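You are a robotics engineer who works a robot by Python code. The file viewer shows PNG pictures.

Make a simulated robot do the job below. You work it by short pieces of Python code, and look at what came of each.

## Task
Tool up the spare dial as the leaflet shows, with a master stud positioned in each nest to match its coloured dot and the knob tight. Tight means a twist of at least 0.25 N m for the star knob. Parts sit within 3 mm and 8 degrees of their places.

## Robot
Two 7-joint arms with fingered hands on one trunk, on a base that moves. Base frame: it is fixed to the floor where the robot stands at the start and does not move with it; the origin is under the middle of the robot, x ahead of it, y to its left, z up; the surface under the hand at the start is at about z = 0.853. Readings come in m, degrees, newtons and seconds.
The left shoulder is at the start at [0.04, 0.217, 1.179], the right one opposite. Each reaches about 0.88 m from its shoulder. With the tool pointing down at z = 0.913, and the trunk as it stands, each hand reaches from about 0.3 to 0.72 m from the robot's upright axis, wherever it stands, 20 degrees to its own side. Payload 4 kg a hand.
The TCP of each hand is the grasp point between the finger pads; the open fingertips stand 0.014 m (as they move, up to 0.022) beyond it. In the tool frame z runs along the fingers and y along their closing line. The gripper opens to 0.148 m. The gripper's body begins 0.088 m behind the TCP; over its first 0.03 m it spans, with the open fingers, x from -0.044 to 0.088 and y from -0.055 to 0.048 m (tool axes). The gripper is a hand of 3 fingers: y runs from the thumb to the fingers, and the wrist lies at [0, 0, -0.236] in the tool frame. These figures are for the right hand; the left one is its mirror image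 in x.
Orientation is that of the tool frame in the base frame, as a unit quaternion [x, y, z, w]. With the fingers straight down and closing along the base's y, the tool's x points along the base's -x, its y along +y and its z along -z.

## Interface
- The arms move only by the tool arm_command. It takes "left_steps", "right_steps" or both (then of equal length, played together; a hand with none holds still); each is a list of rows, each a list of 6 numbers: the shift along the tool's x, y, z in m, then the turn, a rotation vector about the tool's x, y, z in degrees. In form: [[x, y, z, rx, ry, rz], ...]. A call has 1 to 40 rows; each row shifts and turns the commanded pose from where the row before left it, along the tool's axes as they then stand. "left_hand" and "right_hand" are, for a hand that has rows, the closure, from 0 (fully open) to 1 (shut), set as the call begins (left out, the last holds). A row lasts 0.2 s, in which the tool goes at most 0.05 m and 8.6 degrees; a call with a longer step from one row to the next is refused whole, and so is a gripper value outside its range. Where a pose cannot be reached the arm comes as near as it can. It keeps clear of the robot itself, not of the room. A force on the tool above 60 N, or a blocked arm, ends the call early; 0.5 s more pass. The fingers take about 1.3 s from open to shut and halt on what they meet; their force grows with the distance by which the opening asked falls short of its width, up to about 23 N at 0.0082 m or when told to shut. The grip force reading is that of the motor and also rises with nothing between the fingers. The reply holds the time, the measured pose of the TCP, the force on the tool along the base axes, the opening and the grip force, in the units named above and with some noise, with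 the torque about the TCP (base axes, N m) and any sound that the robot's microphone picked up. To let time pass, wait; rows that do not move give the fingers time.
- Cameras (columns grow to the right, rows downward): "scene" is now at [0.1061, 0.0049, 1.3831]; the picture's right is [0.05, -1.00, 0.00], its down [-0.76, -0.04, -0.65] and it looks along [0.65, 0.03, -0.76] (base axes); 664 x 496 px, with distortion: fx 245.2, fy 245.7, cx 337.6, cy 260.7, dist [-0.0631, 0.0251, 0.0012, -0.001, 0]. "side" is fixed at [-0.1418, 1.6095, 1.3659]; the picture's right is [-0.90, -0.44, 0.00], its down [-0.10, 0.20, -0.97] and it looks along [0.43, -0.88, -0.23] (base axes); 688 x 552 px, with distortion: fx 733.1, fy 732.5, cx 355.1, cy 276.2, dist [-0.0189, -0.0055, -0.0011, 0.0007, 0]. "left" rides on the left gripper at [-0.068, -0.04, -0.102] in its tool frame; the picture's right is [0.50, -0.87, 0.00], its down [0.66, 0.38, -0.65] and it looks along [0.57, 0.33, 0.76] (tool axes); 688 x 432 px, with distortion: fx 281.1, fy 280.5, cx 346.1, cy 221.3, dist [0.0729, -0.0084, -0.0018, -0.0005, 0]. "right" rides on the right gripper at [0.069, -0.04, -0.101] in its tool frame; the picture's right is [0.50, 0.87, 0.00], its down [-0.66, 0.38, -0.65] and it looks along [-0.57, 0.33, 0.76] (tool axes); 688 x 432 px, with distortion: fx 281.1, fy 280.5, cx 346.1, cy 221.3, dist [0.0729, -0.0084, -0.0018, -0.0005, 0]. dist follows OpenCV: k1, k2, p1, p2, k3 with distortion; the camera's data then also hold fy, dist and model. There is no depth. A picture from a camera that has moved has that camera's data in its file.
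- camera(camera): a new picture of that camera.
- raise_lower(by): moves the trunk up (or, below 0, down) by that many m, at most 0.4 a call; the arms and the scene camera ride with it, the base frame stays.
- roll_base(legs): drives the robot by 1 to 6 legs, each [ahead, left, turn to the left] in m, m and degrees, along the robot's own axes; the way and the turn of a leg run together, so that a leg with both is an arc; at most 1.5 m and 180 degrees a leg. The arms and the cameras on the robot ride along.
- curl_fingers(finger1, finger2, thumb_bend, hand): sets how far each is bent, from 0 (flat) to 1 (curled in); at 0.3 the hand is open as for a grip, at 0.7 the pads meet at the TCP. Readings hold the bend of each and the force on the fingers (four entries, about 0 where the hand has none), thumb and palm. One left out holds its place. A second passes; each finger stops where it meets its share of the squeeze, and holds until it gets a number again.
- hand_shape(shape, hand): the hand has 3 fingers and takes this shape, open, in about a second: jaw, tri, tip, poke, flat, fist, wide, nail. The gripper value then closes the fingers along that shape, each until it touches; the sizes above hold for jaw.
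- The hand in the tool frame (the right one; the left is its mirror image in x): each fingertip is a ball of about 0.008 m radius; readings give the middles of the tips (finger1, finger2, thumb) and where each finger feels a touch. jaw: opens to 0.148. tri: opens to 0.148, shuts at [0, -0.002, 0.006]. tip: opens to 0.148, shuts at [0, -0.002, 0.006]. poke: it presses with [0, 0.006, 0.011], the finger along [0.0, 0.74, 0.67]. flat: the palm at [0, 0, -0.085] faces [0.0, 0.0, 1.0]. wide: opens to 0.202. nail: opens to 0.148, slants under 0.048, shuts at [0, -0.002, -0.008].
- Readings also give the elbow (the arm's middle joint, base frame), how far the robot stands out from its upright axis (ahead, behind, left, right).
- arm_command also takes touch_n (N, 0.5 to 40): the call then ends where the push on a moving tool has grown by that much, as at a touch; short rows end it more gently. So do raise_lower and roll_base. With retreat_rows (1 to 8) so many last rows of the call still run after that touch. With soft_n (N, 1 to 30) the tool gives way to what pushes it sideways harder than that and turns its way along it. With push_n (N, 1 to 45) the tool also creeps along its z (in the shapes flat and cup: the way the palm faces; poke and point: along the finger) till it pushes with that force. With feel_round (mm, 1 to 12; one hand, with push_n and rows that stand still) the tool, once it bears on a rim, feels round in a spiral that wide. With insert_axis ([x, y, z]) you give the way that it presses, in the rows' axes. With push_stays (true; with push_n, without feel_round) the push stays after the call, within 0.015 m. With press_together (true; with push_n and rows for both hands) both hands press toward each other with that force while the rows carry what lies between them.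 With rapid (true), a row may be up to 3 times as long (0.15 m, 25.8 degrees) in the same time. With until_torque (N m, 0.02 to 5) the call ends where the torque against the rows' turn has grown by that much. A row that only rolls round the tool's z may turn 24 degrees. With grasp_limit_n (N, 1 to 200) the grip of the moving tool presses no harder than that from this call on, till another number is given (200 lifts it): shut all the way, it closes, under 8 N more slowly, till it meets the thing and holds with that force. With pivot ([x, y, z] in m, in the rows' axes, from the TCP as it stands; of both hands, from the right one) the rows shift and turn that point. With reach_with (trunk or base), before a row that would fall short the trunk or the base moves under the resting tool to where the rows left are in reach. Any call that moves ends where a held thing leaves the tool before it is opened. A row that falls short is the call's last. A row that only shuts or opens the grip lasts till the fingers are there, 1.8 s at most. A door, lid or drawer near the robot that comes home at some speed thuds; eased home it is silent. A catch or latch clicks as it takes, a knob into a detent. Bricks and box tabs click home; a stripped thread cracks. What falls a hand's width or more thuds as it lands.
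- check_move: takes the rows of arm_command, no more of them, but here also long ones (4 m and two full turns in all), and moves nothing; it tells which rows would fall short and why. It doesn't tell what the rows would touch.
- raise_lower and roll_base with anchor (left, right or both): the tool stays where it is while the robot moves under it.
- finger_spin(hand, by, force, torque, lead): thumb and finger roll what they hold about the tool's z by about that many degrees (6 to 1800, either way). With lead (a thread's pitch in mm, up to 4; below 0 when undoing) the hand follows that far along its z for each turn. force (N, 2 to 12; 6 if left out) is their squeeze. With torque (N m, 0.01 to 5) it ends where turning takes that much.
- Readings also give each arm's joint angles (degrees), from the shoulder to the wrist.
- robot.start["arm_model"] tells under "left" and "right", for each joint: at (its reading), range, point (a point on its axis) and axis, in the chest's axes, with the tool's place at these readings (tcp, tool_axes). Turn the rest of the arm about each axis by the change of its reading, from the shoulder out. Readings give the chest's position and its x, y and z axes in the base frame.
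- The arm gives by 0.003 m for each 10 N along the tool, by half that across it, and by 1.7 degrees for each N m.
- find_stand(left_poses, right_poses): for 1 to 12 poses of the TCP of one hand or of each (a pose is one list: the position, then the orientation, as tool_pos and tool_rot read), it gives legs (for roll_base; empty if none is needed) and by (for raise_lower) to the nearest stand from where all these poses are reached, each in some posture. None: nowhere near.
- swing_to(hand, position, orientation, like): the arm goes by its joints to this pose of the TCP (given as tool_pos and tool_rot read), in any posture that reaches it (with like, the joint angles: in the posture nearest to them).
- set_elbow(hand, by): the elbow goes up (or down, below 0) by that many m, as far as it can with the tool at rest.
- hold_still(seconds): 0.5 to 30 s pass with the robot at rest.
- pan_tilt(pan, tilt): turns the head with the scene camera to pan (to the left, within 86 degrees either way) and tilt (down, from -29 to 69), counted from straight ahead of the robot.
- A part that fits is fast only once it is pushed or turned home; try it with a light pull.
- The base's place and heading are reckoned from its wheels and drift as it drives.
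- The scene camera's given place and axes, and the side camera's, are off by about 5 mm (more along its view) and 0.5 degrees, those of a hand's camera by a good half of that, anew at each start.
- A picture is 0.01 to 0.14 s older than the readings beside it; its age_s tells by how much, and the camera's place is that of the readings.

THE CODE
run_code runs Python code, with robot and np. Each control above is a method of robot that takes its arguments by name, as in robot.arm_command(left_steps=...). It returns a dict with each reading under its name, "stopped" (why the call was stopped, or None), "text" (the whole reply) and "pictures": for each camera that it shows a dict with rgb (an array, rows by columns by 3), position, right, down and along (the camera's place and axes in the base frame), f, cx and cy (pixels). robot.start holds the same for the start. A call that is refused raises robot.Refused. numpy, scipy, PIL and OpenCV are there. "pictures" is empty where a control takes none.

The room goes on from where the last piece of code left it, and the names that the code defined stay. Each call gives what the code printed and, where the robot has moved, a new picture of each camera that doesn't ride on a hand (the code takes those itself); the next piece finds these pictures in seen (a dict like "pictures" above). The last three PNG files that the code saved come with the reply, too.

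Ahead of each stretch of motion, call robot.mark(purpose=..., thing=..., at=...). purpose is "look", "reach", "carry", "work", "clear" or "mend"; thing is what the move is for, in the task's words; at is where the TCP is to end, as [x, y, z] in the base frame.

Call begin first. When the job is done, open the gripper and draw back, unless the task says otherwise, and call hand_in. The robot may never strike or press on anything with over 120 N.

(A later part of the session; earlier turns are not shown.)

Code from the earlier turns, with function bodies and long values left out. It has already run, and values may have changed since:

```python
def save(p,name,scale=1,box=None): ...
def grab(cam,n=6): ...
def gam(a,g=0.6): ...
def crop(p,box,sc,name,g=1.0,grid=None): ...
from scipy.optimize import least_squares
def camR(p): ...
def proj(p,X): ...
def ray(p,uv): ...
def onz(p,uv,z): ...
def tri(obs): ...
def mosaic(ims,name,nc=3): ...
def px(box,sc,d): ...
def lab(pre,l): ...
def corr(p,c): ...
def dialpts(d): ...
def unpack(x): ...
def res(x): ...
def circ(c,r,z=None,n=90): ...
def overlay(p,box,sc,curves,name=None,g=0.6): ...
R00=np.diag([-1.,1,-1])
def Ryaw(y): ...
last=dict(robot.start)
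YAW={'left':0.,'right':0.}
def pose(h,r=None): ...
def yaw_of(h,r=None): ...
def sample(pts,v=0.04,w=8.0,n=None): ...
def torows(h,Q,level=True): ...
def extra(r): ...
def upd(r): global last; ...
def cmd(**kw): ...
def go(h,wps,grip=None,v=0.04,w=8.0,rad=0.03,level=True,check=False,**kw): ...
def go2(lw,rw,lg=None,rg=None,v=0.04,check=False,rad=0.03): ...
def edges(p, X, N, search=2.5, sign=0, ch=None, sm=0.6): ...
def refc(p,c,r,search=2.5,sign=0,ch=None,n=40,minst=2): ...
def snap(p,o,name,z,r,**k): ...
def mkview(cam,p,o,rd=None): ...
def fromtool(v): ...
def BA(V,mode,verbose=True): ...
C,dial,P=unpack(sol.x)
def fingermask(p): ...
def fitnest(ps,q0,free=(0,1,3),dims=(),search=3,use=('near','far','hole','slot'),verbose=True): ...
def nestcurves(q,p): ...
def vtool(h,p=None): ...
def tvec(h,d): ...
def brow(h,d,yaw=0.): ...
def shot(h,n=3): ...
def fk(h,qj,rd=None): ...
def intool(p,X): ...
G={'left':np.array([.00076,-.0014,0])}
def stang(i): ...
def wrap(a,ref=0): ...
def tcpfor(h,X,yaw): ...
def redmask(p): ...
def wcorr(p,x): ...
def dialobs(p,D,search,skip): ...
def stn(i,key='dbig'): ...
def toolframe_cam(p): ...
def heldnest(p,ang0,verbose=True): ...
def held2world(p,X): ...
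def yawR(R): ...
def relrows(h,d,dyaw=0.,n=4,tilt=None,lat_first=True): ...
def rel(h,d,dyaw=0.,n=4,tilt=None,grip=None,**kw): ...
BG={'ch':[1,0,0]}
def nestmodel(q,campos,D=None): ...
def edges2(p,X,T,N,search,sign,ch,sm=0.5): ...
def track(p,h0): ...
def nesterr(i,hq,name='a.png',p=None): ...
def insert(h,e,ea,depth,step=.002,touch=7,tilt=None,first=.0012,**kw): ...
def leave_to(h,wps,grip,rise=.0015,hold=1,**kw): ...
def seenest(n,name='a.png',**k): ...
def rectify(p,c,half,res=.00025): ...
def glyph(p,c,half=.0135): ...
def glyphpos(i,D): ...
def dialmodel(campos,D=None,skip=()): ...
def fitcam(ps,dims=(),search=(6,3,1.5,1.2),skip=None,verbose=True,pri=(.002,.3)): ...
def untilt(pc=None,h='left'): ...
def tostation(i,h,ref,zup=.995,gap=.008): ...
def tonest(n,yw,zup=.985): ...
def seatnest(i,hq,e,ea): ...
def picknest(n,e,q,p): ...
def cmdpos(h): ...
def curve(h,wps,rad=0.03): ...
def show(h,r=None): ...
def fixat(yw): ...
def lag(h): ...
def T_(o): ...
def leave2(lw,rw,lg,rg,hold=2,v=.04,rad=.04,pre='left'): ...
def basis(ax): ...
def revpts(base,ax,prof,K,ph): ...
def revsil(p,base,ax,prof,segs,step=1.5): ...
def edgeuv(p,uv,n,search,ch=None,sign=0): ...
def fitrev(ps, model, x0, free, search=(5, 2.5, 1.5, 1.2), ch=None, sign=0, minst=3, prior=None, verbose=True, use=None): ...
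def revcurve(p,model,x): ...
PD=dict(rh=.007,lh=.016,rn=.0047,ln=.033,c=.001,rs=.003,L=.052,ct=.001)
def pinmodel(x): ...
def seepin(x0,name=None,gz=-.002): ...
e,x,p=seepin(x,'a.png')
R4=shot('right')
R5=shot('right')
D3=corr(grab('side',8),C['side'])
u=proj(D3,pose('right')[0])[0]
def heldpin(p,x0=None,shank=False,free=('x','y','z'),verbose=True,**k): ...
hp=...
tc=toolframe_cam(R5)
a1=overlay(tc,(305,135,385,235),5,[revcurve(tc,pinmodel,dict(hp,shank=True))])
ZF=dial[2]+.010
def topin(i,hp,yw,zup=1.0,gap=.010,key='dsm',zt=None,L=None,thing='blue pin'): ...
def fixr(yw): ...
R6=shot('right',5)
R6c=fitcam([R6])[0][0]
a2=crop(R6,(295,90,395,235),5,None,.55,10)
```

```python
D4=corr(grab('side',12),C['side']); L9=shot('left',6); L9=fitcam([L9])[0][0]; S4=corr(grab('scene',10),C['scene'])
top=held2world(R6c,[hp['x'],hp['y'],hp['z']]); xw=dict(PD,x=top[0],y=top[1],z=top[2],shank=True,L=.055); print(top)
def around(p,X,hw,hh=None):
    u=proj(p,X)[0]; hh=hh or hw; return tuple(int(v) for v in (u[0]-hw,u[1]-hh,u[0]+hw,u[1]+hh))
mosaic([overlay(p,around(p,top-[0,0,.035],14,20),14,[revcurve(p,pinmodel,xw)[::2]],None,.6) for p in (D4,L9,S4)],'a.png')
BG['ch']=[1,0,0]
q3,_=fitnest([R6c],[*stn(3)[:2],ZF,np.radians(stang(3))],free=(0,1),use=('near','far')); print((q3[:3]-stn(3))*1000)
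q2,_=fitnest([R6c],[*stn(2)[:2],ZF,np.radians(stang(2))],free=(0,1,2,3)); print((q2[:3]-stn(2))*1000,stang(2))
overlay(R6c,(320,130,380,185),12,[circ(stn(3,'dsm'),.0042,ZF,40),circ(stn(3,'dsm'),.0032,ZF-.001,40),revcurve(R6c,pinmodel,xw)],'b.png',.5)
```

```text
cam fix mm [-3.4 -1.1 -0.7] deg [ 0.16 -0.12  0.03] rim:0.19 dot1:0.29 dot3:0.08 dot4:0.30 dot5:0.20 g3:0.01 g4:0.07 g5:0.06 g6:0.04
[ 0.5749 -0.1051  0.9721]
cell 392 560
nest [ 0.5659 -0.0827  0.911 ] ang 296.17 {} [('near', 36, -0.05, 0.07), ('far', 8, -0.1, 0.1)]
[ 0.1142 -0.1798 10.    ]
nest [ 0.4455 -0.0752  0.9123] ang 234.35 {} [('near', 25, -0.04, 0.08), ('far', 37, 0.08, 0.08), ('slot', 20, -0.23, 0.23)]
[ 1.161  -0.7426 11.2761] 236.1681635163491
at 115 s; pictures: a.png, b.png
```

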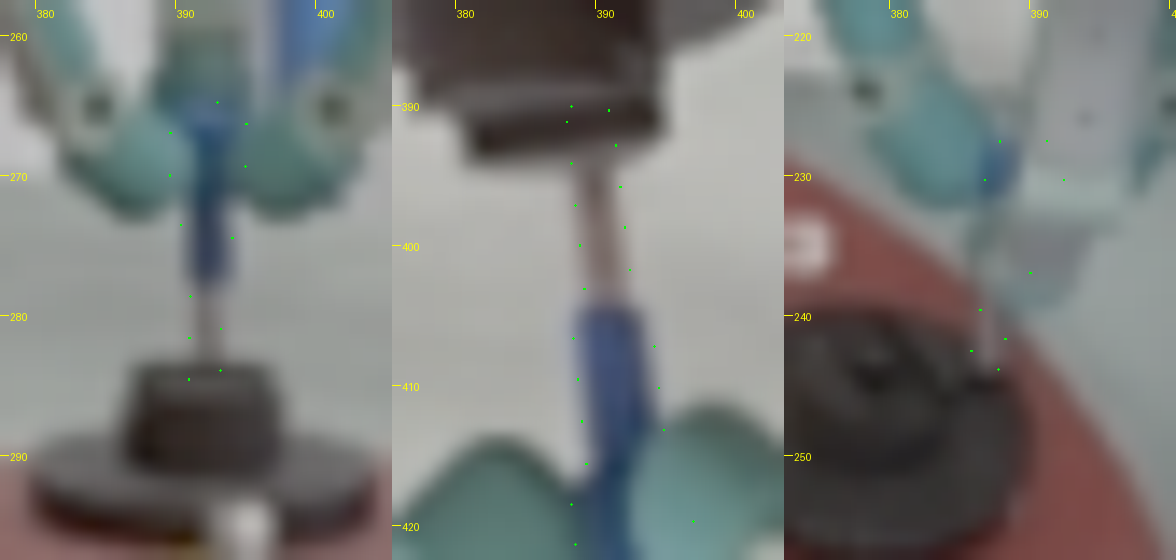

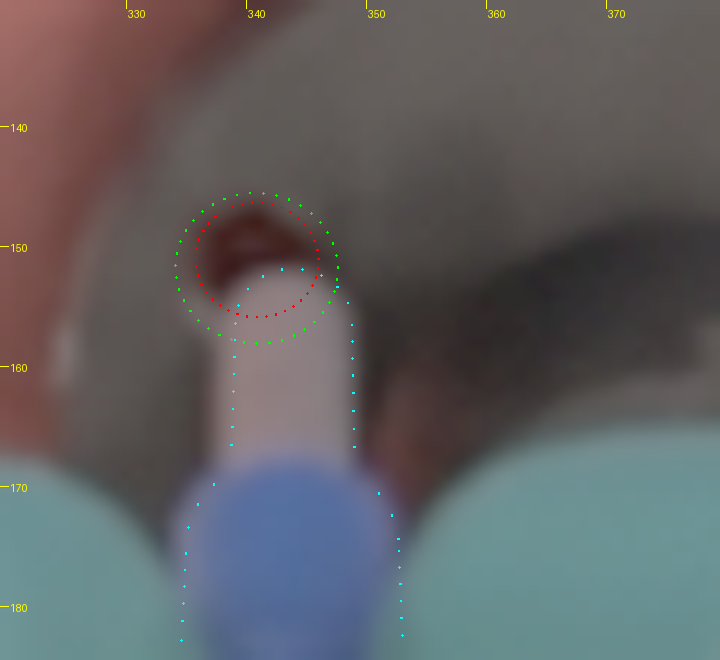

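```python
PD.update(L=.0552,rs=.0031)
def tipfit(pc,hp):
    tc=toolframe_cam(pc); x0=dict(hp,L=PD['L'],rs=PD['rs'],shank=True)
    x=fitrev([tc],pinmodel,x0,['x','y'],search=(3,1.5,1.2),ch=[.5,.25,.25],sign=-1,use=lambda K,uv:(K[:,0]>=5)&(K[:,1]>=5),prior={'x':.003,'y':.003})
    return x
def pinerr(i,hp,p=None,name='a.png',hole=None):
    p=p or shot('right',4); pc=fitcam([p])[0][0]; x=tipfit(pc,hp); tip=held2world(pc,[x['x'],x['y'],x['z']-PD['L']])
    t=stn(i,'dsm') if hole is None else hole.copy(); t[2]=ZF; e=t-tip
    print('err mm',(e*1000).round(2),'fix',((pc['vt'][0]-p['rd'][0])*1000).round(1),'tip-vs-head',round((x['x']-hp['x'])*1000,2),round((x['y']-hp['y'])*1000,2))
    if name: overlay(pc,(315,120,375,185),8,[circ(t,.0042,ZF,40),np.array([held2world(pc,X) for X in revcurve(toolframe_cam(pc),pinmodel,x)])],name,.5)
    return e,pc,x
e,pc,x=pinerr(3,hp,R6)
def pushin(e,depth,touch=4,step=.002,h='right',slow=.006):
    e=e+lag(h); g=-e[2]; rows=relrows(h,[e[0],e[1],-max(g-.0025,.0005)],0,2); done=max(g-.0025,.0005)
    rest=g+depth-done; st=[.0014]*4; n=int(np.ceil((rest-sum(st))/step)); st+=[(rest-sum(st))/n]*n
    rows+=[brow(h,[0,0,-s]) for s in st]; z0=pose(h)[0][2]
    r=cmd(**{h+'_steps':rows},touch_n=touch); show(h); print('in by mm %.1f of %.1f'%((z0-pose(h)[0][2]-g)*1000,depth*1000)); return r
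if np.linalg.norm(e[:2])<.004:
    pushin(e,.0232+.001)
    R7=shot('right'); R7c=fitcam([R7])[0][0]; print('top of pin',held2world(R7c,[hp['x'],hp['y'],hp['z']]),stn(3,'dsm')); crop(R7,(295,120,420,245),4,'b.png',.55,10)
```

```text
cam fix mm [-0.5 -2.2  1.1] deg [-0.09  0.13  0.02] rim:0.16 dot1:0.17 dot2:0.08 dot4:0.20 dot6:0.16
{'x': 0.0003, 'y': -0.0} n 26 res 0.17
err mm [ 1.28 -0.75 -5.85] fix [-1.  -0.5  0.9] tip-vs-head 1.07 0.14
right t 118.2 pos [ 0.5801 -0.1048  0.9511] rd-cmd [ 1.7  0.2 -1.9] yaw 26.35 tilt [ 0.14 -0.09] F [0.2, -0.1, -1.1] M [0.01, 0.05, -0.01] gap 0.0127 ff [9.0, 8.8, 9.9] stop: stopped in row 14 (right hand): the force on the tool changed by as much as was asked; the
in by mm 12.7 of 24.2
cam fix mm [-1.7 -1.5  0.3] deg [-0.09 -0.02  0.  ] rim:0.16 dot1:0.16 dot2:0.16 dot4:0.24 dot6:0.12
top of pin [ 0.578  -0.1057  0.9545] [ 0.577  -0.1054  0.901 ]
at 118 s; pictures: scene, side, a.png, b.png
```

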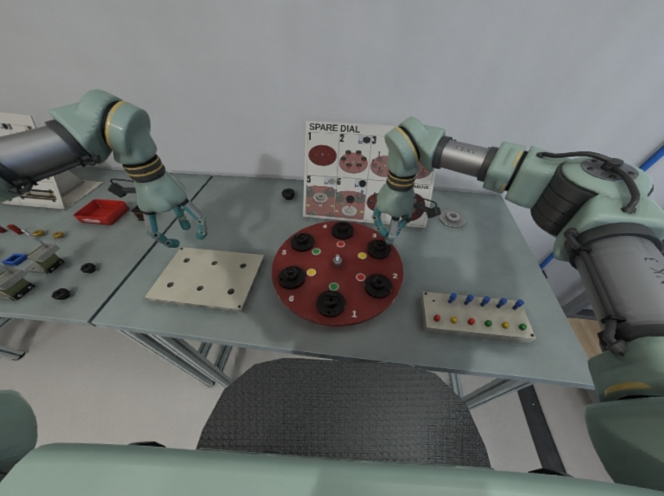

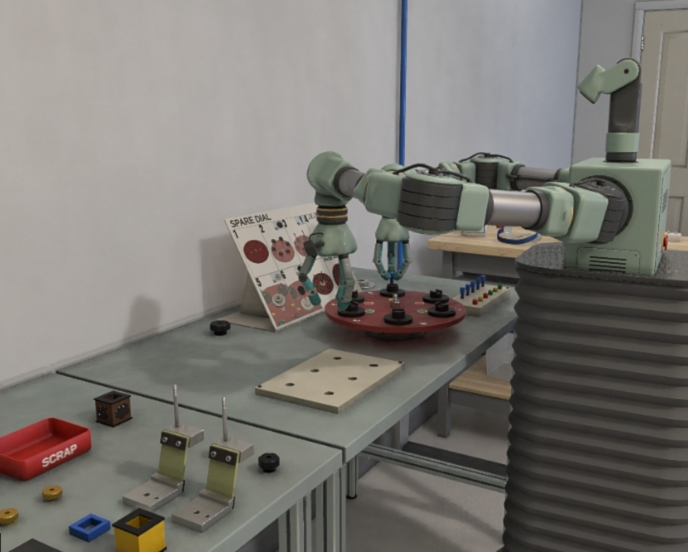

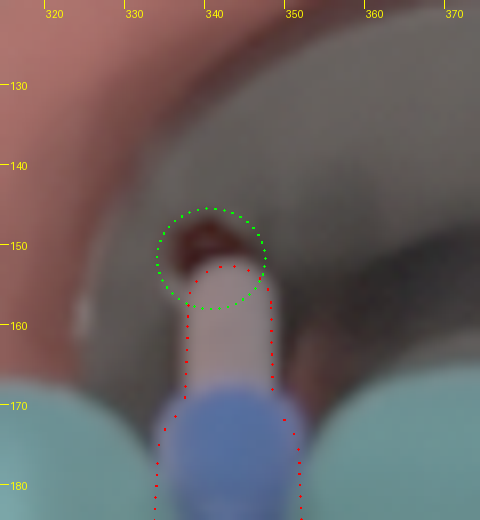

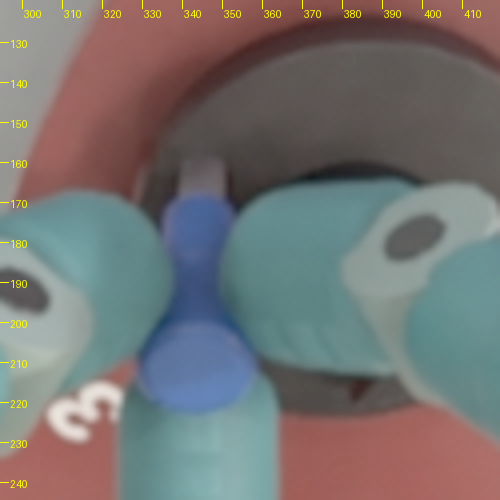

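```python
rows=[brow('right',[-.0003,.0002,-.0008])]*2+[brow('right',[0,0,-.0015])]*8
r=cmd(right_steps=rows,touch_n=9); show('right')
R7=shot('right'); R7c=fitcam([R7])[0][0]; hq=heldpin(R7,hp); print('top of pin',held2world(R7c,[hq['x'],hq['y'],hq['z']]),stn(3,'dsm')); crop(R7,(295,120,420,245),4,'b.png',.55,10)
```

```text
right t 120.9 pos [ 0.5771 -0.1058  0.9453] rd-cmd [-0.8 -1.2 -0.4] yaw 26.24 tilt [ 0.61 -0.09] F [-0.5, -0.4, 1.5] M [0.03, 0.0, -0.03] gap 0.0121 ff [9.9, 9.6, 10.8] stop: stopped in row 10 (right hand): the force on the tool changed by as much as was asked; the
cam fix mm [-0.6 -1.6  2. ] deg [-0.1  -0.    0.07] rim:0.10 dot1:0.17 dot2:0.18 dot4:0.23 dot6:0.18
{'x': 0.0049, 'y': 0.0031, 'z': -0.0082} n 10 res 0.10
top of pin [ 0.5809 -0.1002  0.9381] [ 0.577  -0.1054  0.901 ]
at 121 s; pictures: scene, side, b.png
```

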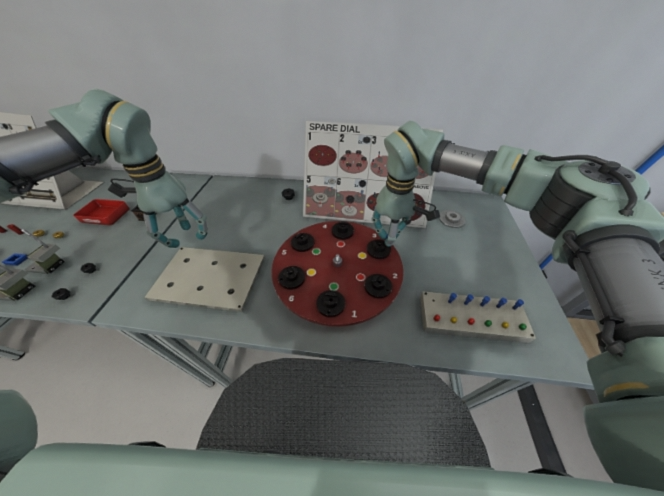

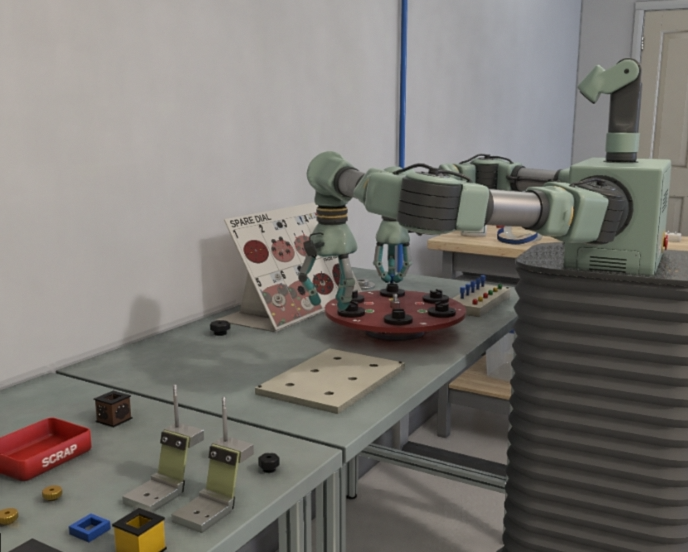

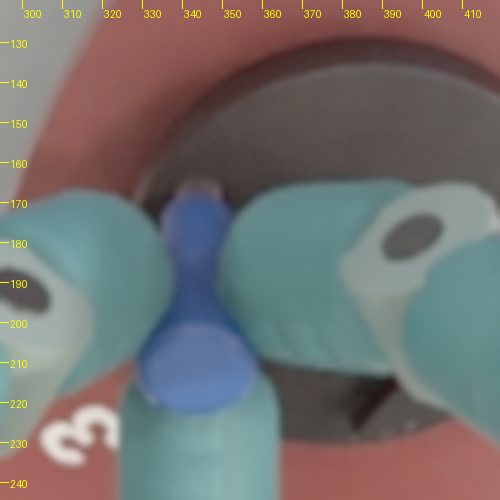

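```python
print('\n'.join(l for l in r['text'].split('\n') if not l.startswith('left')))
L9=fitcam([shot('left',6)],verbose=False)[0][0]; S4=corr(grab('scene',10),C['scene'])
top=held2world(R7c,[hp['x'],hp['y'],hp['z']]); print(top)
mosaic([crop(L9,around(L9,top-[0,0,.02],28,24),12,None,.55,10),crop(S4,around(S4,top-[0,0,.02],24,20),14,None,.55,10)],'a.png',2)
```

```text
t: 120.9
right_tool_pos: [0.5771, -0.1058, 0.9453]
right_tool_rot: [-0.227, 0.974, -0.002, 0.005]
right_force: [-0.5, -0.4, 1.5]
right_moment: [0.03, 0.0, -0.03]
right_finger_gap: 0.0121
right_gripper_force: 12.0
right_shape: jaw
right_bend: [0.68, 0.69, 0.67]
right_finger forces: [9.9, 9.6, 0.0, 0.0, 10.8, 0.1]
right_fingertips: [[0.0117, 0.0062, 0.0046], [-0.0101, 0.0062, 0.0059], [0.0004, -0.0121, 0.0056]]
right_touch: [[0.0054, 0.0041, 0.0053], [-0.0059, 0.0026, 0.004], [0.0001, -0.0065, 0.0052]]
right_joint angles: [92.6, 21.0, -94.9, 77.4, -120.1, 104.3, 87.2]
right_elbow: [0.3935, -0.3161, 1.199]
right joints allow a turn about the tool's z of: [110.0, -260.0]
trunk travel left (down, up): [-0.356, 0.15]
robot x, y, heading: [-0.0006, 0.001, -0.1]
stands out: [0.632, 0.276, 0.585, 0.388]
chest position: [0.0059, 0.0004, 1.1843]
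chest axes: [[1.0, 0.0, -0.0048], [0.0, 1.0, -0.0012], [0.0048, 0.0012, 1.0]]
head pan, tilt: [2.8, 49.3]
stopped in row 10 (right hand): the force on the tool changed by as much as was asked; the commanded pose now lies on the row's line, as far along as the tool got
[ 0.5773 -0.1055  0.9479]
cell 672 576
at 121 s; pictures: a.png
```

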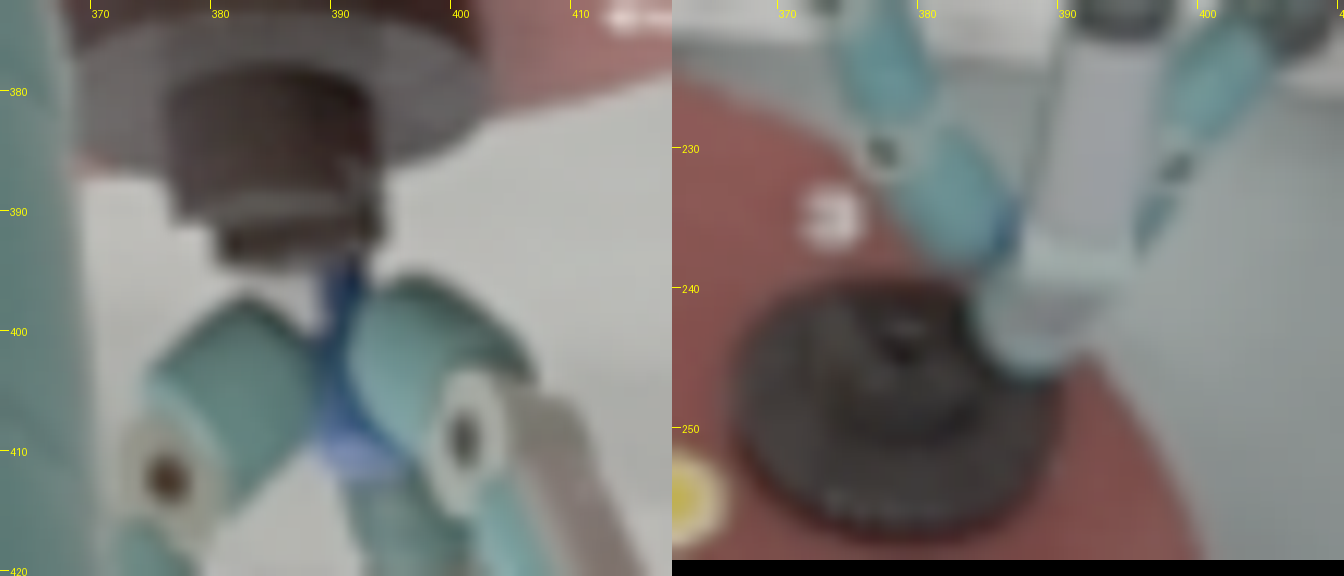

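```python
robot.mark(purpose='work',thing='press blue pin 3 home',at=[.578,-.105,.9405])
rows=[brow('right',[0,0,-.0015])]*7+[[0]*6]*2
r=cmd(right_steps=rows,touch_n=18,right_hand=1.0,grasp_limit_n=22); show('right'); print(r.get('right_touch'))
R7=shot('right'); R7c=fitcam([R7])[0][0]; print('top of pin',held2world(R7c,[hp['x'],hp['y'],hp['z']]),stn(3,'dsm')); crop(R7,(295,120,420,245),4,'b.png',.55,10)
```

```text
right t 122.8 pos [ 0.5793 -0.1043  0.9398] rd-cmd [2.1 0.3 4.9] yaw 26.13 tilt [ 0.16 -0.2 ] F [-1.4, -1.1, 8.7] M [0.01, 0.02, 0.01] gap 0.0142 ff [21.3, 19.1, 22.9] 
[[0.0057, 0.0036, 0.0041], [-0.0059, 0.0028, 0.0041], [-0.0006, -0.0075, 0.0037]]
cam fix mm [-0.5 -1.5  0. ] deg [-0.1  -0.01 -0.02] rim:0.16 dot1:0.17 dot2:0.16 dot4:0.28 dot6:0.18
top of pin [ 0.5775 -0.1051  0.9421] [ 0.577  -0.1054  0.901 ]
at 123 s; pictures: scene, side, b.png
```

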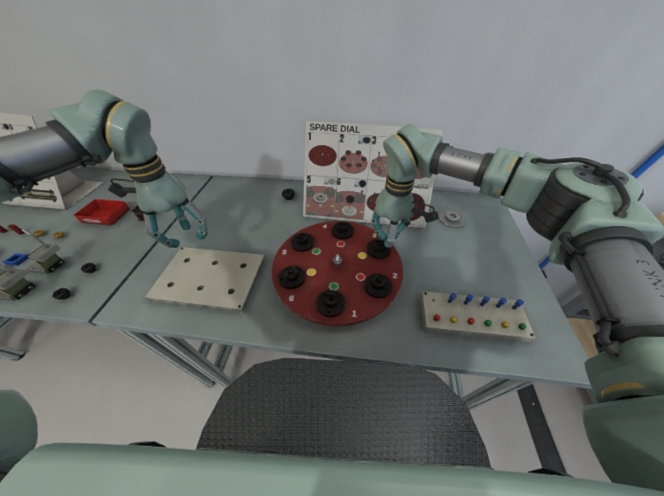

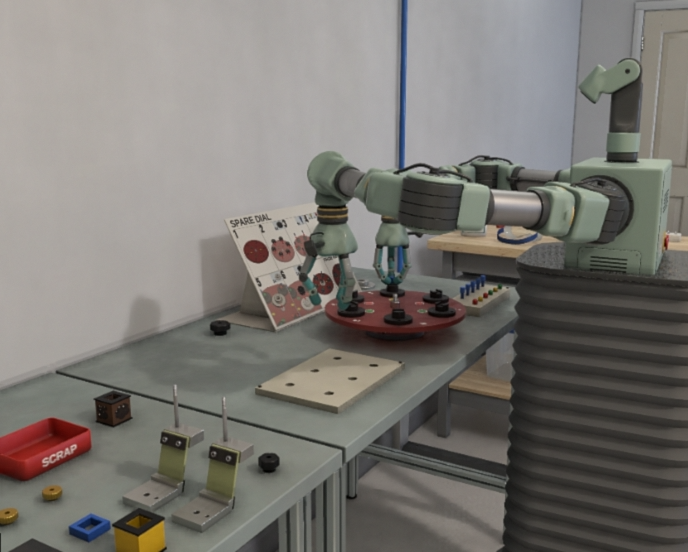

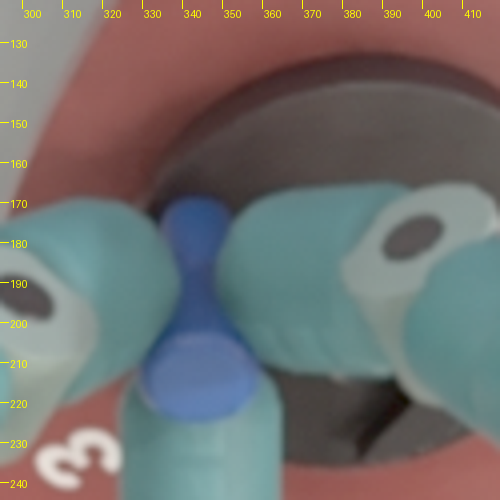

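```python
robot.mark(purpose='work',thing='light pull on blue pin 3',at=[.578,-.105,.942])
rows=[brow('right',[0,0,d]) for d in (.003,.0025,.0015)]+[[0]*6]*3
r=cmd(right_steps=rows); show('right')
R7=shot('right'); R7c=fitcam([R7])[0][0]; print('top of pin',held2world(R7c,[hp['x'],hp['y'],hp['z']]),stn(3,'dsm')); crop(R7,(295,120,420,245),4,'b.png',.55,10)
```

```text
right t 124.6 pos [ 0.5772 -0.1038  0.9411] rd-cmd [-0.5  0.5 -1. ] yaw 26.35 tilt [ 0.05 -0.22] F [0.8, -1.2, -2.5] M [-0.02, -0.03, -0.03] gap 0.0129 ff [16.9, 17.7, 20.3] 
cam fix mm [0.3 0.3 0.2] deg [-0.16 -0.02  0.07] rim:0.17 dot1:0.08 dot2:0.18 dot4:0.25 dot6:0.20
top of pin [ 0.5767 -0.1055  0.9433] [ 0.577  -0.1054  0.901 ]
at 125 s; pictures: scene, side, b.png
```

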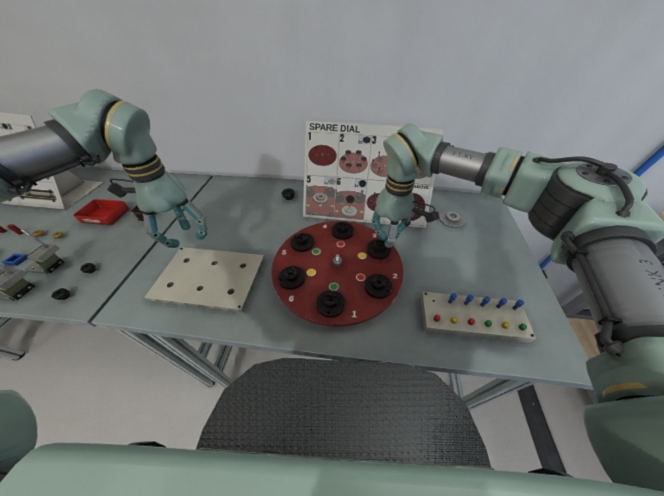

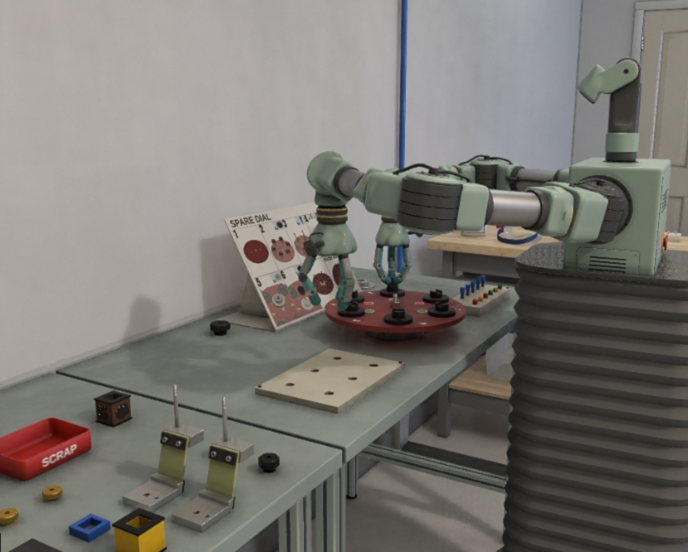

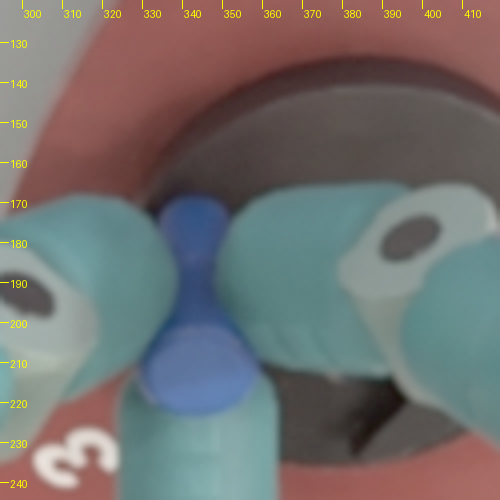

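```python
G['right']=np.array([.0003,-.0002,0])
def leave_to(h,wps,grip,rise=.0015,hold=1,**kw):
    Q=sample(curve(h,wps,kw.pop('rad',.035)),kw.pop('v',.04))
    # soften the last stretch
    d=Q[-1]-Q[-2]; Q=np.array(list(Q[:-1])+[Q[-2]+d*.75,Q[-1]])
    pre=[Q[0]+[0,0,rise*(k+1)/hold,0] for k in range(hold)]
    Q[1,2]=max(Q[1,2],pre[-1][2]+.002); Q=np.array([Q[0]]+pre+list(Q[1:])); rows=torows(h,Q)
    txt=robot.check_move(**{h+'_steps':rows})['text'].split('\n')[0]; print(len(rows),txt)
    if 'every row' not in txt: raise Exception(txt)
    YAW[h]=Q[-1,3]; r=cmd(**{h+'_steps':rows,h+'_hand':grip},**kw); show(h); return r
def fetchpin(k,yw,zup=.985):
    t=P['pin%d'%k]+[.0018,.0009,0]; p=cmdpos('right'); y0=yaw_of('right')
    robot.mark(purpose='reach',thing='blue pin',at=[float(t[0]),float(t[1]),.896])
    leave_to('right',[[p[0],p[1],zup,y0],[t[0],t[1],zup-.01,yw],[t[0],t[1],.922,yw]],.82,rise=.0003,hold=2)
    X=P['pin%d'%k]; e,x,p=seepin(dict(x=X[0],y=X[1]+.001,z=.896),None,gz=.0012)
    ez=.8962-cmdpos('right')[2]; e[2]=.5*(e[2]+ez)
    rel('right',e+lag('right'),n=3)
    return x
def grippin(name='a.png'):
    cmd(right_steps=[[0]*6]*2,right_hand=1.0,grasp_limit_n=20); show('right')
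    if not .010<last['right_finger_gap']<.016: raise Exception('grip')
    robot.mark(purpose='carry',thing='blue pin',at=[float(v) for v in pose('right')[0]+[0,0,.035]])
    r=cmd(right_steps=[brow('right',[0,0,d]) for d in (.005,.01,.012,.008)]); show('right')
    p=shot('right'); h=heldpin(p,hp,prior={'z':.0004}); tc=toolframe_cam(p)
    if name: overlay(tc,(305,135,385,235),4,[revcurve(tc,pinmodel,dict(h,shank=True,L=PD['L']))],name)
    return h
x=fetchpin(2,42.)
e,x,p=seepin(x,'b.png',gz=.0012)
```

```text
12 every row is in reach
right t 128.4 pos [ 0.4361 -0.2578  0.919 ] rd-cmd [ 1.  -0.1 -2.1] yaw 41.58 tilt [-0.19  0.17] F [0.0, 0.4, 0.2] M [0.01, -0.02, 0.03] gap 0.0279 ff [0.0, 0.0, 0.0] 
{'x': 0.4343, 'y': -0.2557, 'z': 0.8953} n 64 res 0.10
err mm [ -1.65   1.4  -23.52] vt-rd [-0.1  1.   1. ]
right t 129.4 pos [ 0.4331 -0.2565  0.8967] rd-cmd [-1.3 -0.1 -0.2] yaw 41.58 tilt [-0.3   0.13] F [-0.3, 0.7, -0.2] M [0.03, 0.01, -0.01] gap 0.0279 ff [0.0, 0.1, 0.0] 
{'x': 0.4354, 'y': -0.2557, 'z': 0.8947} n 71 res 0.31
err mm [ 0.45  0.51 -2.06] vt-rd [1.9 0.6 1.2]
at 129 s; pictures: scene, side, b.png
```

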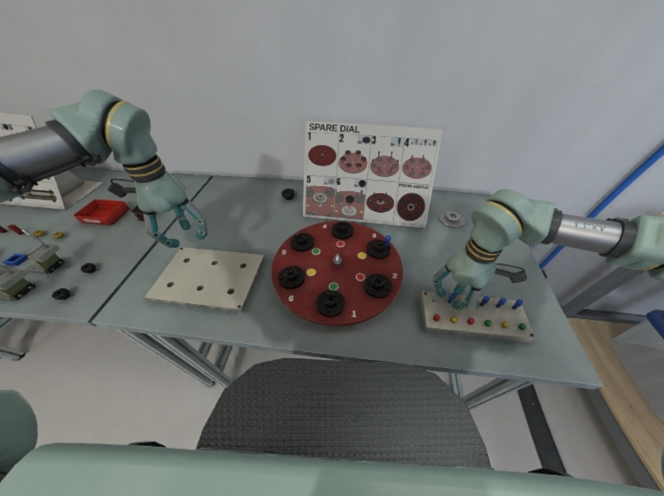

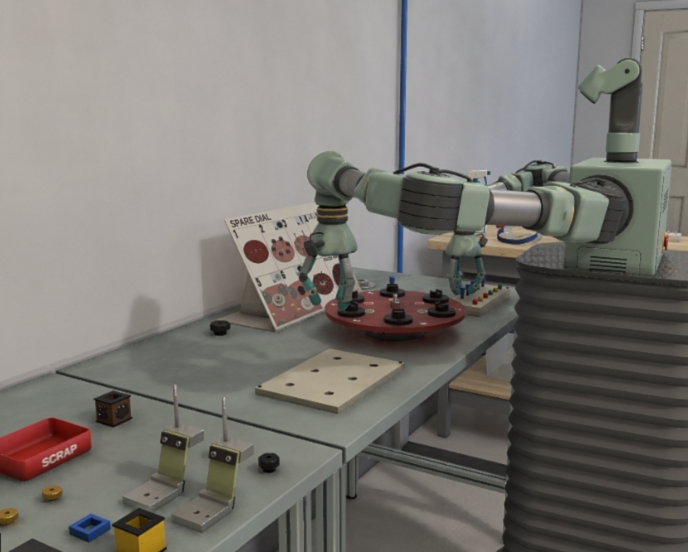

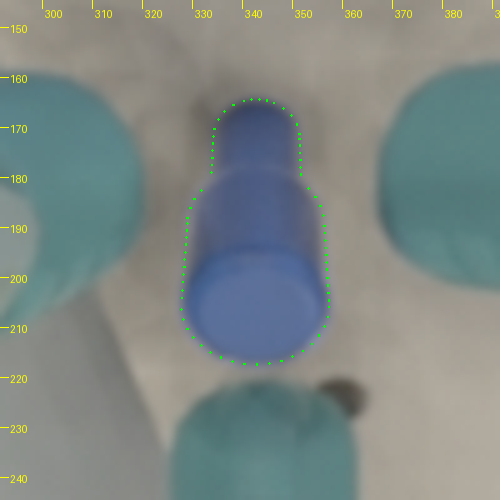

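```python
rel('right',[.0003,.0003,-.001],n=1)
h2=grippin()
topin(1,h2,26.,zup=1.0,gap=.016)
e,pc,x=pinerr(1,h2,name='b.png')
```

```text
right t 130.0 pos [ 0.4338 -0.2551  0.8964] rd-cmd [-0.8  0.9  0.5] yaw 41.58 tilt [-0.19  0.17] F [0.4, -0.3, -0.4] M [0.0, -0.02, 0.0] gap 0.0279 ff [0.0, 0.1, 0.0] 
right t 131.6 pos [ 0.4341 -0.2551  0.8961] rd-cmd [-0.6  1.1  0.4] yaw 41.58 tilt [-0.19  0.17] F [-0.6, -0.5, 0.5] M [0.03, -0.01, 0.02] gap 0.0093 ff [13.8, 12.6, 14.0] 
Traceback (most recent call last):
  File "code59", line 3, in <module>
    h2=grippin()
  File "code58", line 22, in grippin
    if not .010<last['right_finger_gap']<.016: raise Exception('grip')
                                               ^^^^^^^^^^^^^^^^^^^^^^^
Exception: grip
at 132 s; pictures: scene, side
```

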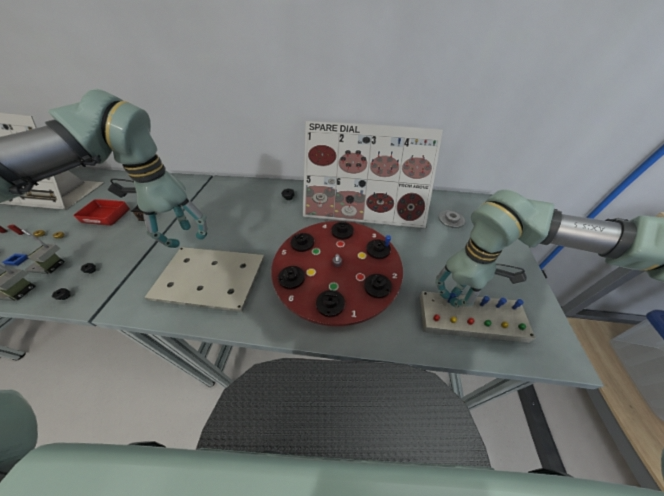

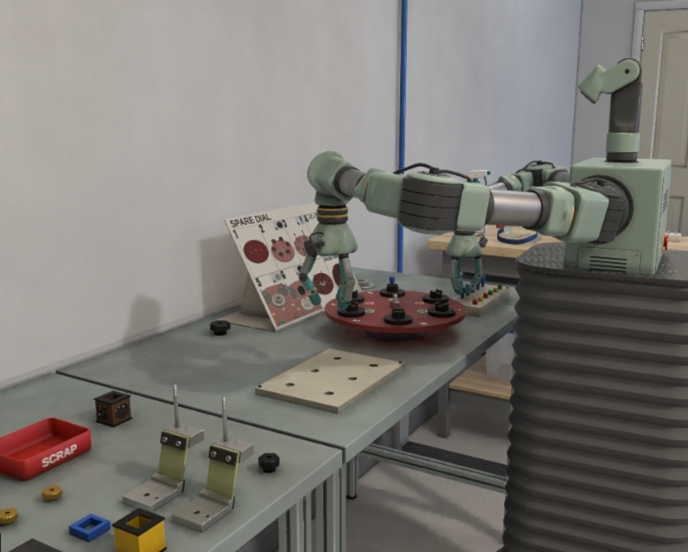

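```python
print(last['right_fingertips'],last['right_touch'],last['right_gripper_force'])
p=shot('right'); mosaic([crop(R4,(295,140,395,245),5,None,.6,10),crop(p,(295,140,395,245),5,None,.6,10)],'a.png',2)
```

```text
[[0.0099, 0.0065, 0.0062], [-0.0099, 0.0061, 0.0049], [-0.0008, -0.0114, 0.0055]] [[0.0042, 0.0044, 0.0062], [-0.0052, 0.0042, 0.0052], [-0.0004, -0.0068, 0.005]] 14.1
cell 500 525
at 132 s; pictures: a.png
```

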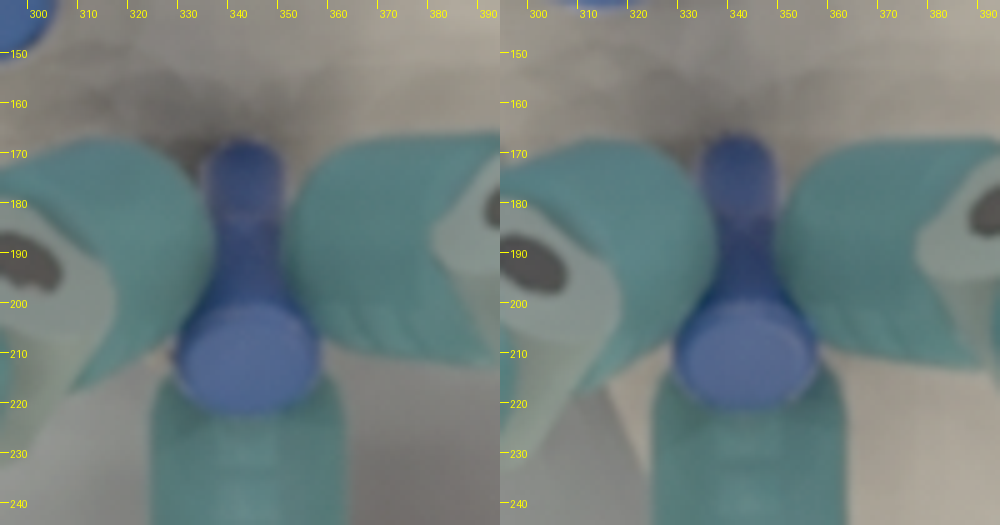

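```python
def liftpin(name=None):
    robot.mark(purpose='carry',thing='blue pin',at=[float(v) for v in pose('right')[0]+[0,0,.035]])
    r=cmd(right_steps=[brow('right',[0,0,d]) for d in (.005,.01,.012,.008)]); show('right')
    p=shot('right'); h=heldpin(p,hp,prior={'z':.0004}); tc=toolframe_cam(p)
    if name: overlay(tc,(305,135,385,235),4,[revcurve(tc,pinmodel,dict(h,shank=True,L=PD['L']))],name)
    return h
def grippin(name=None):
    cmd(right_steps=[[0]*6]*2,right_hand=1.0,grasp_limit_n=20); show('right')
    if not .008<last['right_finger_gap']<.016: raise Exception('grip')
    return liftpin(name)
h2=liftpin('a.png')
topin(1,h2,26.,zup=1.005,gap=.016)
e,pc,x=pinerr(1,h2,name='b.png')
```

```text
right t 132.9 pos [ 0.435  -0.2585  0.9311] rd-cmd [ 0.5 -2.3  0.4] yaw 41.58 tilt [-0.19  0.17] F [0.4, -0.2, 0.1] M [0.01, 0.02, -0.02] gap 0.0093 ff [14.0, 12.9, 13.8] 
{'x': -0.0007, 'y': -0.0011, 'z': 0.0015} n 15 res 0.11
12 every row is in reach 26.0
right t 136.1 pos [0.3632 0.0388 0.9792] rd-cmd [-2.4  1.1  0.5] yaw 26.13 tilt [0.11 0.03] F [-0.1, 0.4, -0.1] M [0.03, 0.02, -0.03] gap 0.0093 ff [13.2, 12.8, 13.7] 
cam fix mm [-0.4 -2.2  2. ] deg [ 0.01  0.05 -0.  ] rim:0.16 dot2:0.22 dot3:0.18 dot4:0.18 dot6:0.17 g1:0.69 g5:0.05
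{'x': 0.0009, 'y': -0.0006} n 25 res 0.16
err mm [  2.41  -1.18 -15.95] fix [-1.6 -0.8  1.5] tip-vs-head 1.62 0.59
at 136 s; pictures: scene, side, a.png, b.png
```

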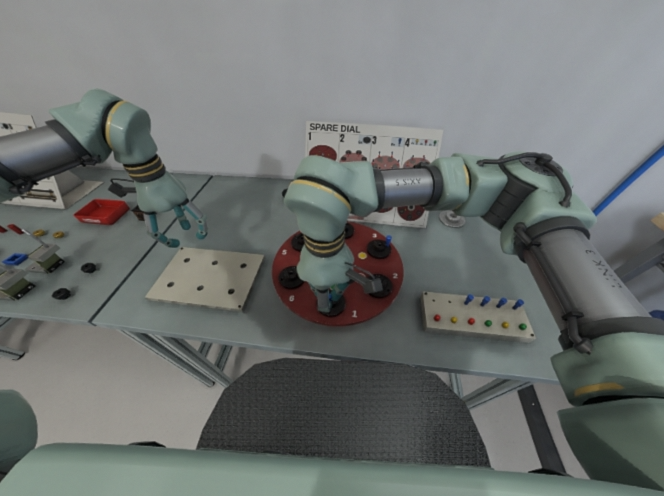

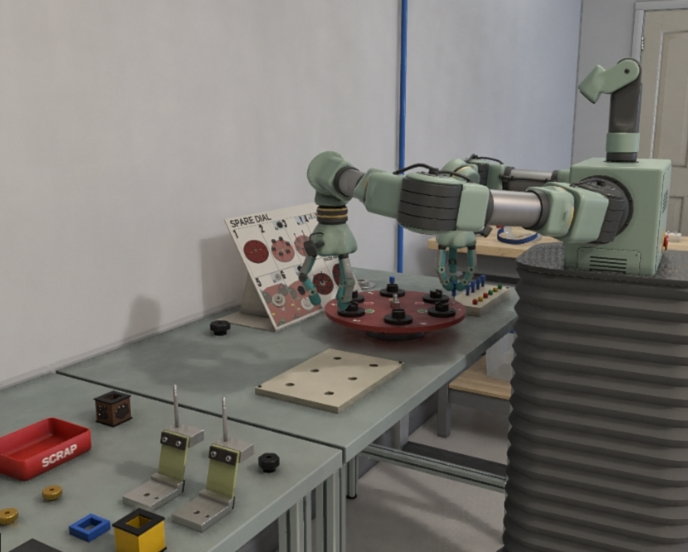

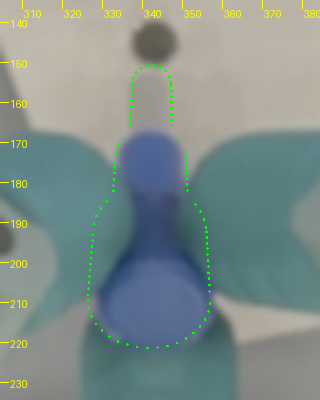

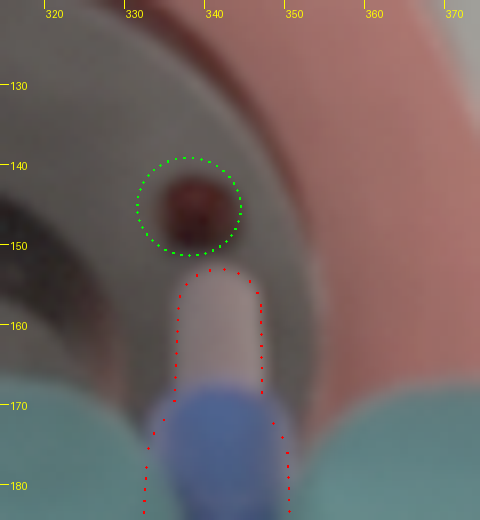

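```python
def holefit(pc,i):
    c=stn(i,'dsm'); c[2]=ZF-.001; a=np.linspace(0,2*np.pi,28,endpoint=False); N=np.c_[np.cos(a),np.sin(a),0*a]; c0=c.copy()
    tipv=proj(pc,held2world(pc,[0,0,-.054]))[0]
    for sr in (3,2,1.2):
        e,n,st=edges2(pc,c+.0032*N,np.cross([0,0,1.],N),N,sr,1,[0,.5,.5]); ok=(st>2)&(np.linalg.norm(e-tipv,axis=1)>8)
        if ok.sum()<10: return c0
        s=least_squares(lambda x:(np.sum((proj(pc,np.r_[x[:2],c[2]]+.0032*N)-e)*n,1)+x[2])[ok],np.r_[c[:2],0],loss='cauchy',f_scale=.3,x_scale=[1e-3,1e-3,1]); c[:2]=s.x[:2]
    print('nest hole off mm',((c-c0)[:2]*1000).round(2),'n',ok.sum(),'dr %.2f'%s.x[2]); return c
def enterpin(i,e,pc):
    d=(holefit(pc,i)-stn(i,'dsm')); d[2]=0; e=e+.6*d+lag('right'); g=-e[2]
    rows=relrows('right',[e[0],e[1],-(g-.004)],0,3)+[brow('right',[0,0,-s]) for s in (.002,.0015,.0015,.0015,.0015,.002,.002,.002)]
    robot.mark(purpose='carry',thing='blue pin into nest %d'%i,at=[float(v) for v in stn(i,'dsm')+[0,0,.04]])
    cmd(right_steps=rows,touch_n=5); show('right'); return pinstate(i)
def pinstate(i,name='b.png'):
    p=shot('right'); pc=fitcam([p],verbose=False)[0][0]; top=held2world(pc,[HP['x'],HP['y'],HP['z']]); e=stn(i,'dsm')+[0,0,.042]-top
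    print('to home mm',(e*1000).round(2)); 
    if name: crop(p,(300,125,390,235),4,name,.55,10)
    return e
HP=dict(h2,x=(h2['x']+x['x'])/2,y=(h2['y']+x['y'])/2)
e=enterpin(1,e,pc)
```

```text
nest hole off mm [0.03 1.39] n 12 dr 0.91
right t 138.9 pos [0.3666 0.0385 0.9537] rd-cmd [0.1 0.4 1. ] yaw 25.88 tilt [-0.09 -0.14] F [-0.8, 0.8, 2.9] M [-0.03, 0.06, -0.01] gap 0.0097 ff [18.0, 16.7, 18.5] 
to home mm [ -1.05  -0.97 -14.15]
at 139 s; pictures: scene, side, b.png
```

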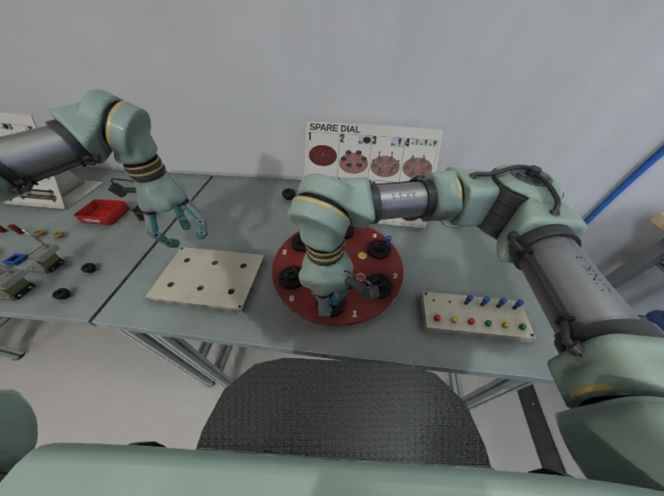

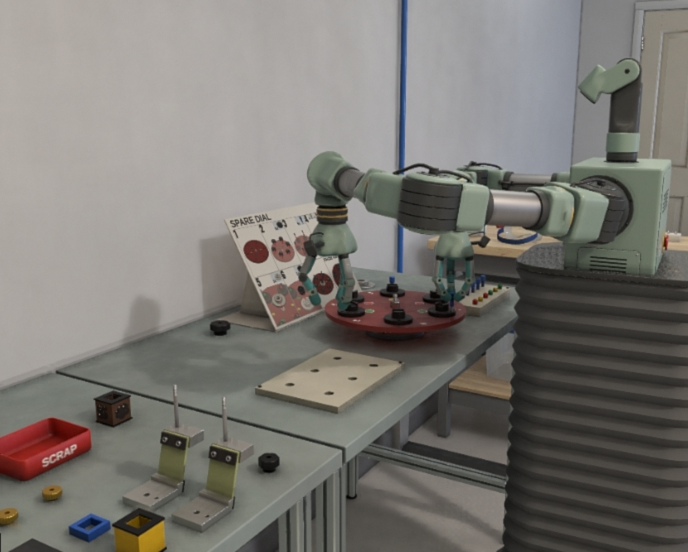

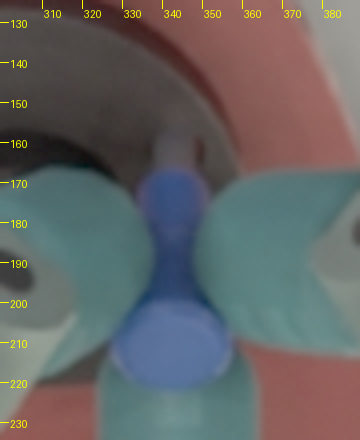

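```python
def presspin(i,e,over=.0065,touch=17):
    robot.mark(purpose='work',thing='press blue pin %d home'%i,at=[float(v) for v in stn(i,'dsm')+[0,0,.04]])
    d=pose('right')[0][2]-cmdpos('right')[2]; tot=-e[2]+over-max(d,0)*.7
    rows=[brow('right',[e[0]*.45,e[1]*.45,-.0006])]*2; n=int(np.ceil((tot-.0012)/.0021)); rows+=[brow('right',[0,0,-(tot-.0012)/n])]*n+[[0]*6]*2
    cmd(right_steps=rows,touch_n=touch,grasp_limit_n=22); show('right'); return pinstate(i)
e=presspin(1,e)
```

```text
right t 141.6 pos [0.3658 0.0379 0.9403] rd-cmd [ 0.3 -0.2  7.6] yaw 25.88 tilt [0.2  0.16] F [-1.6, -2.2, 18.1] M [-0.02, 0.02, 0.01] gap 0.0106 ff [24.4, 22.4, 26.1] 
to home mm [-0.11 -0.23 -0.1 ]
at 142 s; pictures: scene, side, b.png
```

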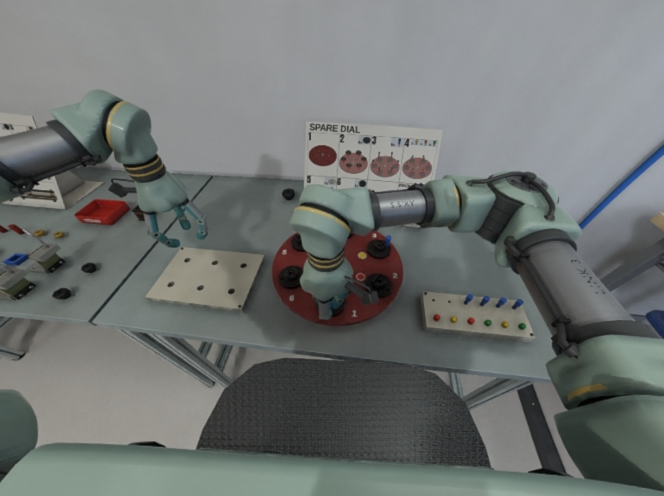

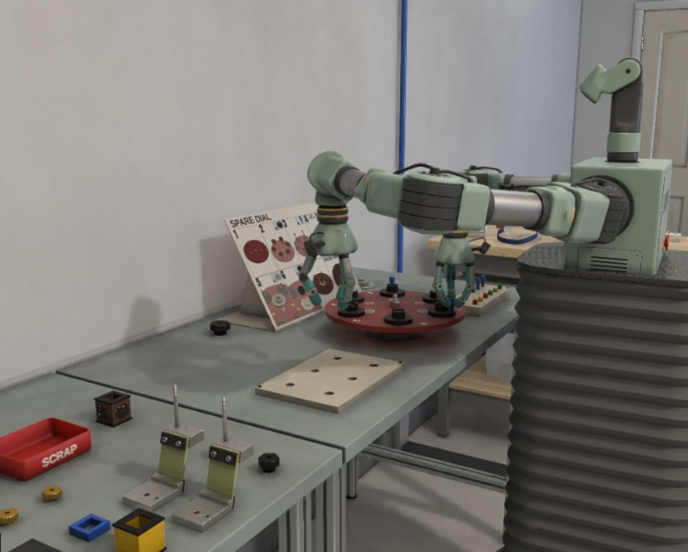

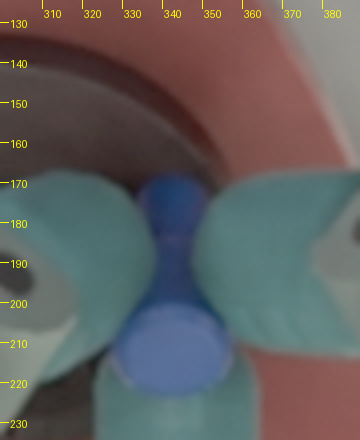

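```python
def pulltest(i,up=.0022):
    robot.mark(purpose='work',thing='light pull on blue pin %d'%i,at=[float(v) for v in stn(i,'dsm')+[0,0,.041]])
    d=max(pose('right')[0][2]-cmdpos('right')[2],0)+up
    cmd(right_steps=[brow('right',[0,0,d*f]) for f in (.5,.35,.15)]+[[0]*6]*2); show('right'); return pinstate(i)
e=pulltest(1)
```

```text
right t 142.9 pos [0.3663 0.0376 0.9418] rd-cmd [ 0.8  0.2 -0.9] yaw 26.02 tilt [-0.09 -0.14] F [1.6, 0.1, -0.4] M [0.02, 0.01, -0.01] gap 0.0095 ff [13.9, 14.2, 15.2] 
to home mm [ 0.34 -0.17 -1.55]
at 143 s; pictures: scene, side, b.png
```

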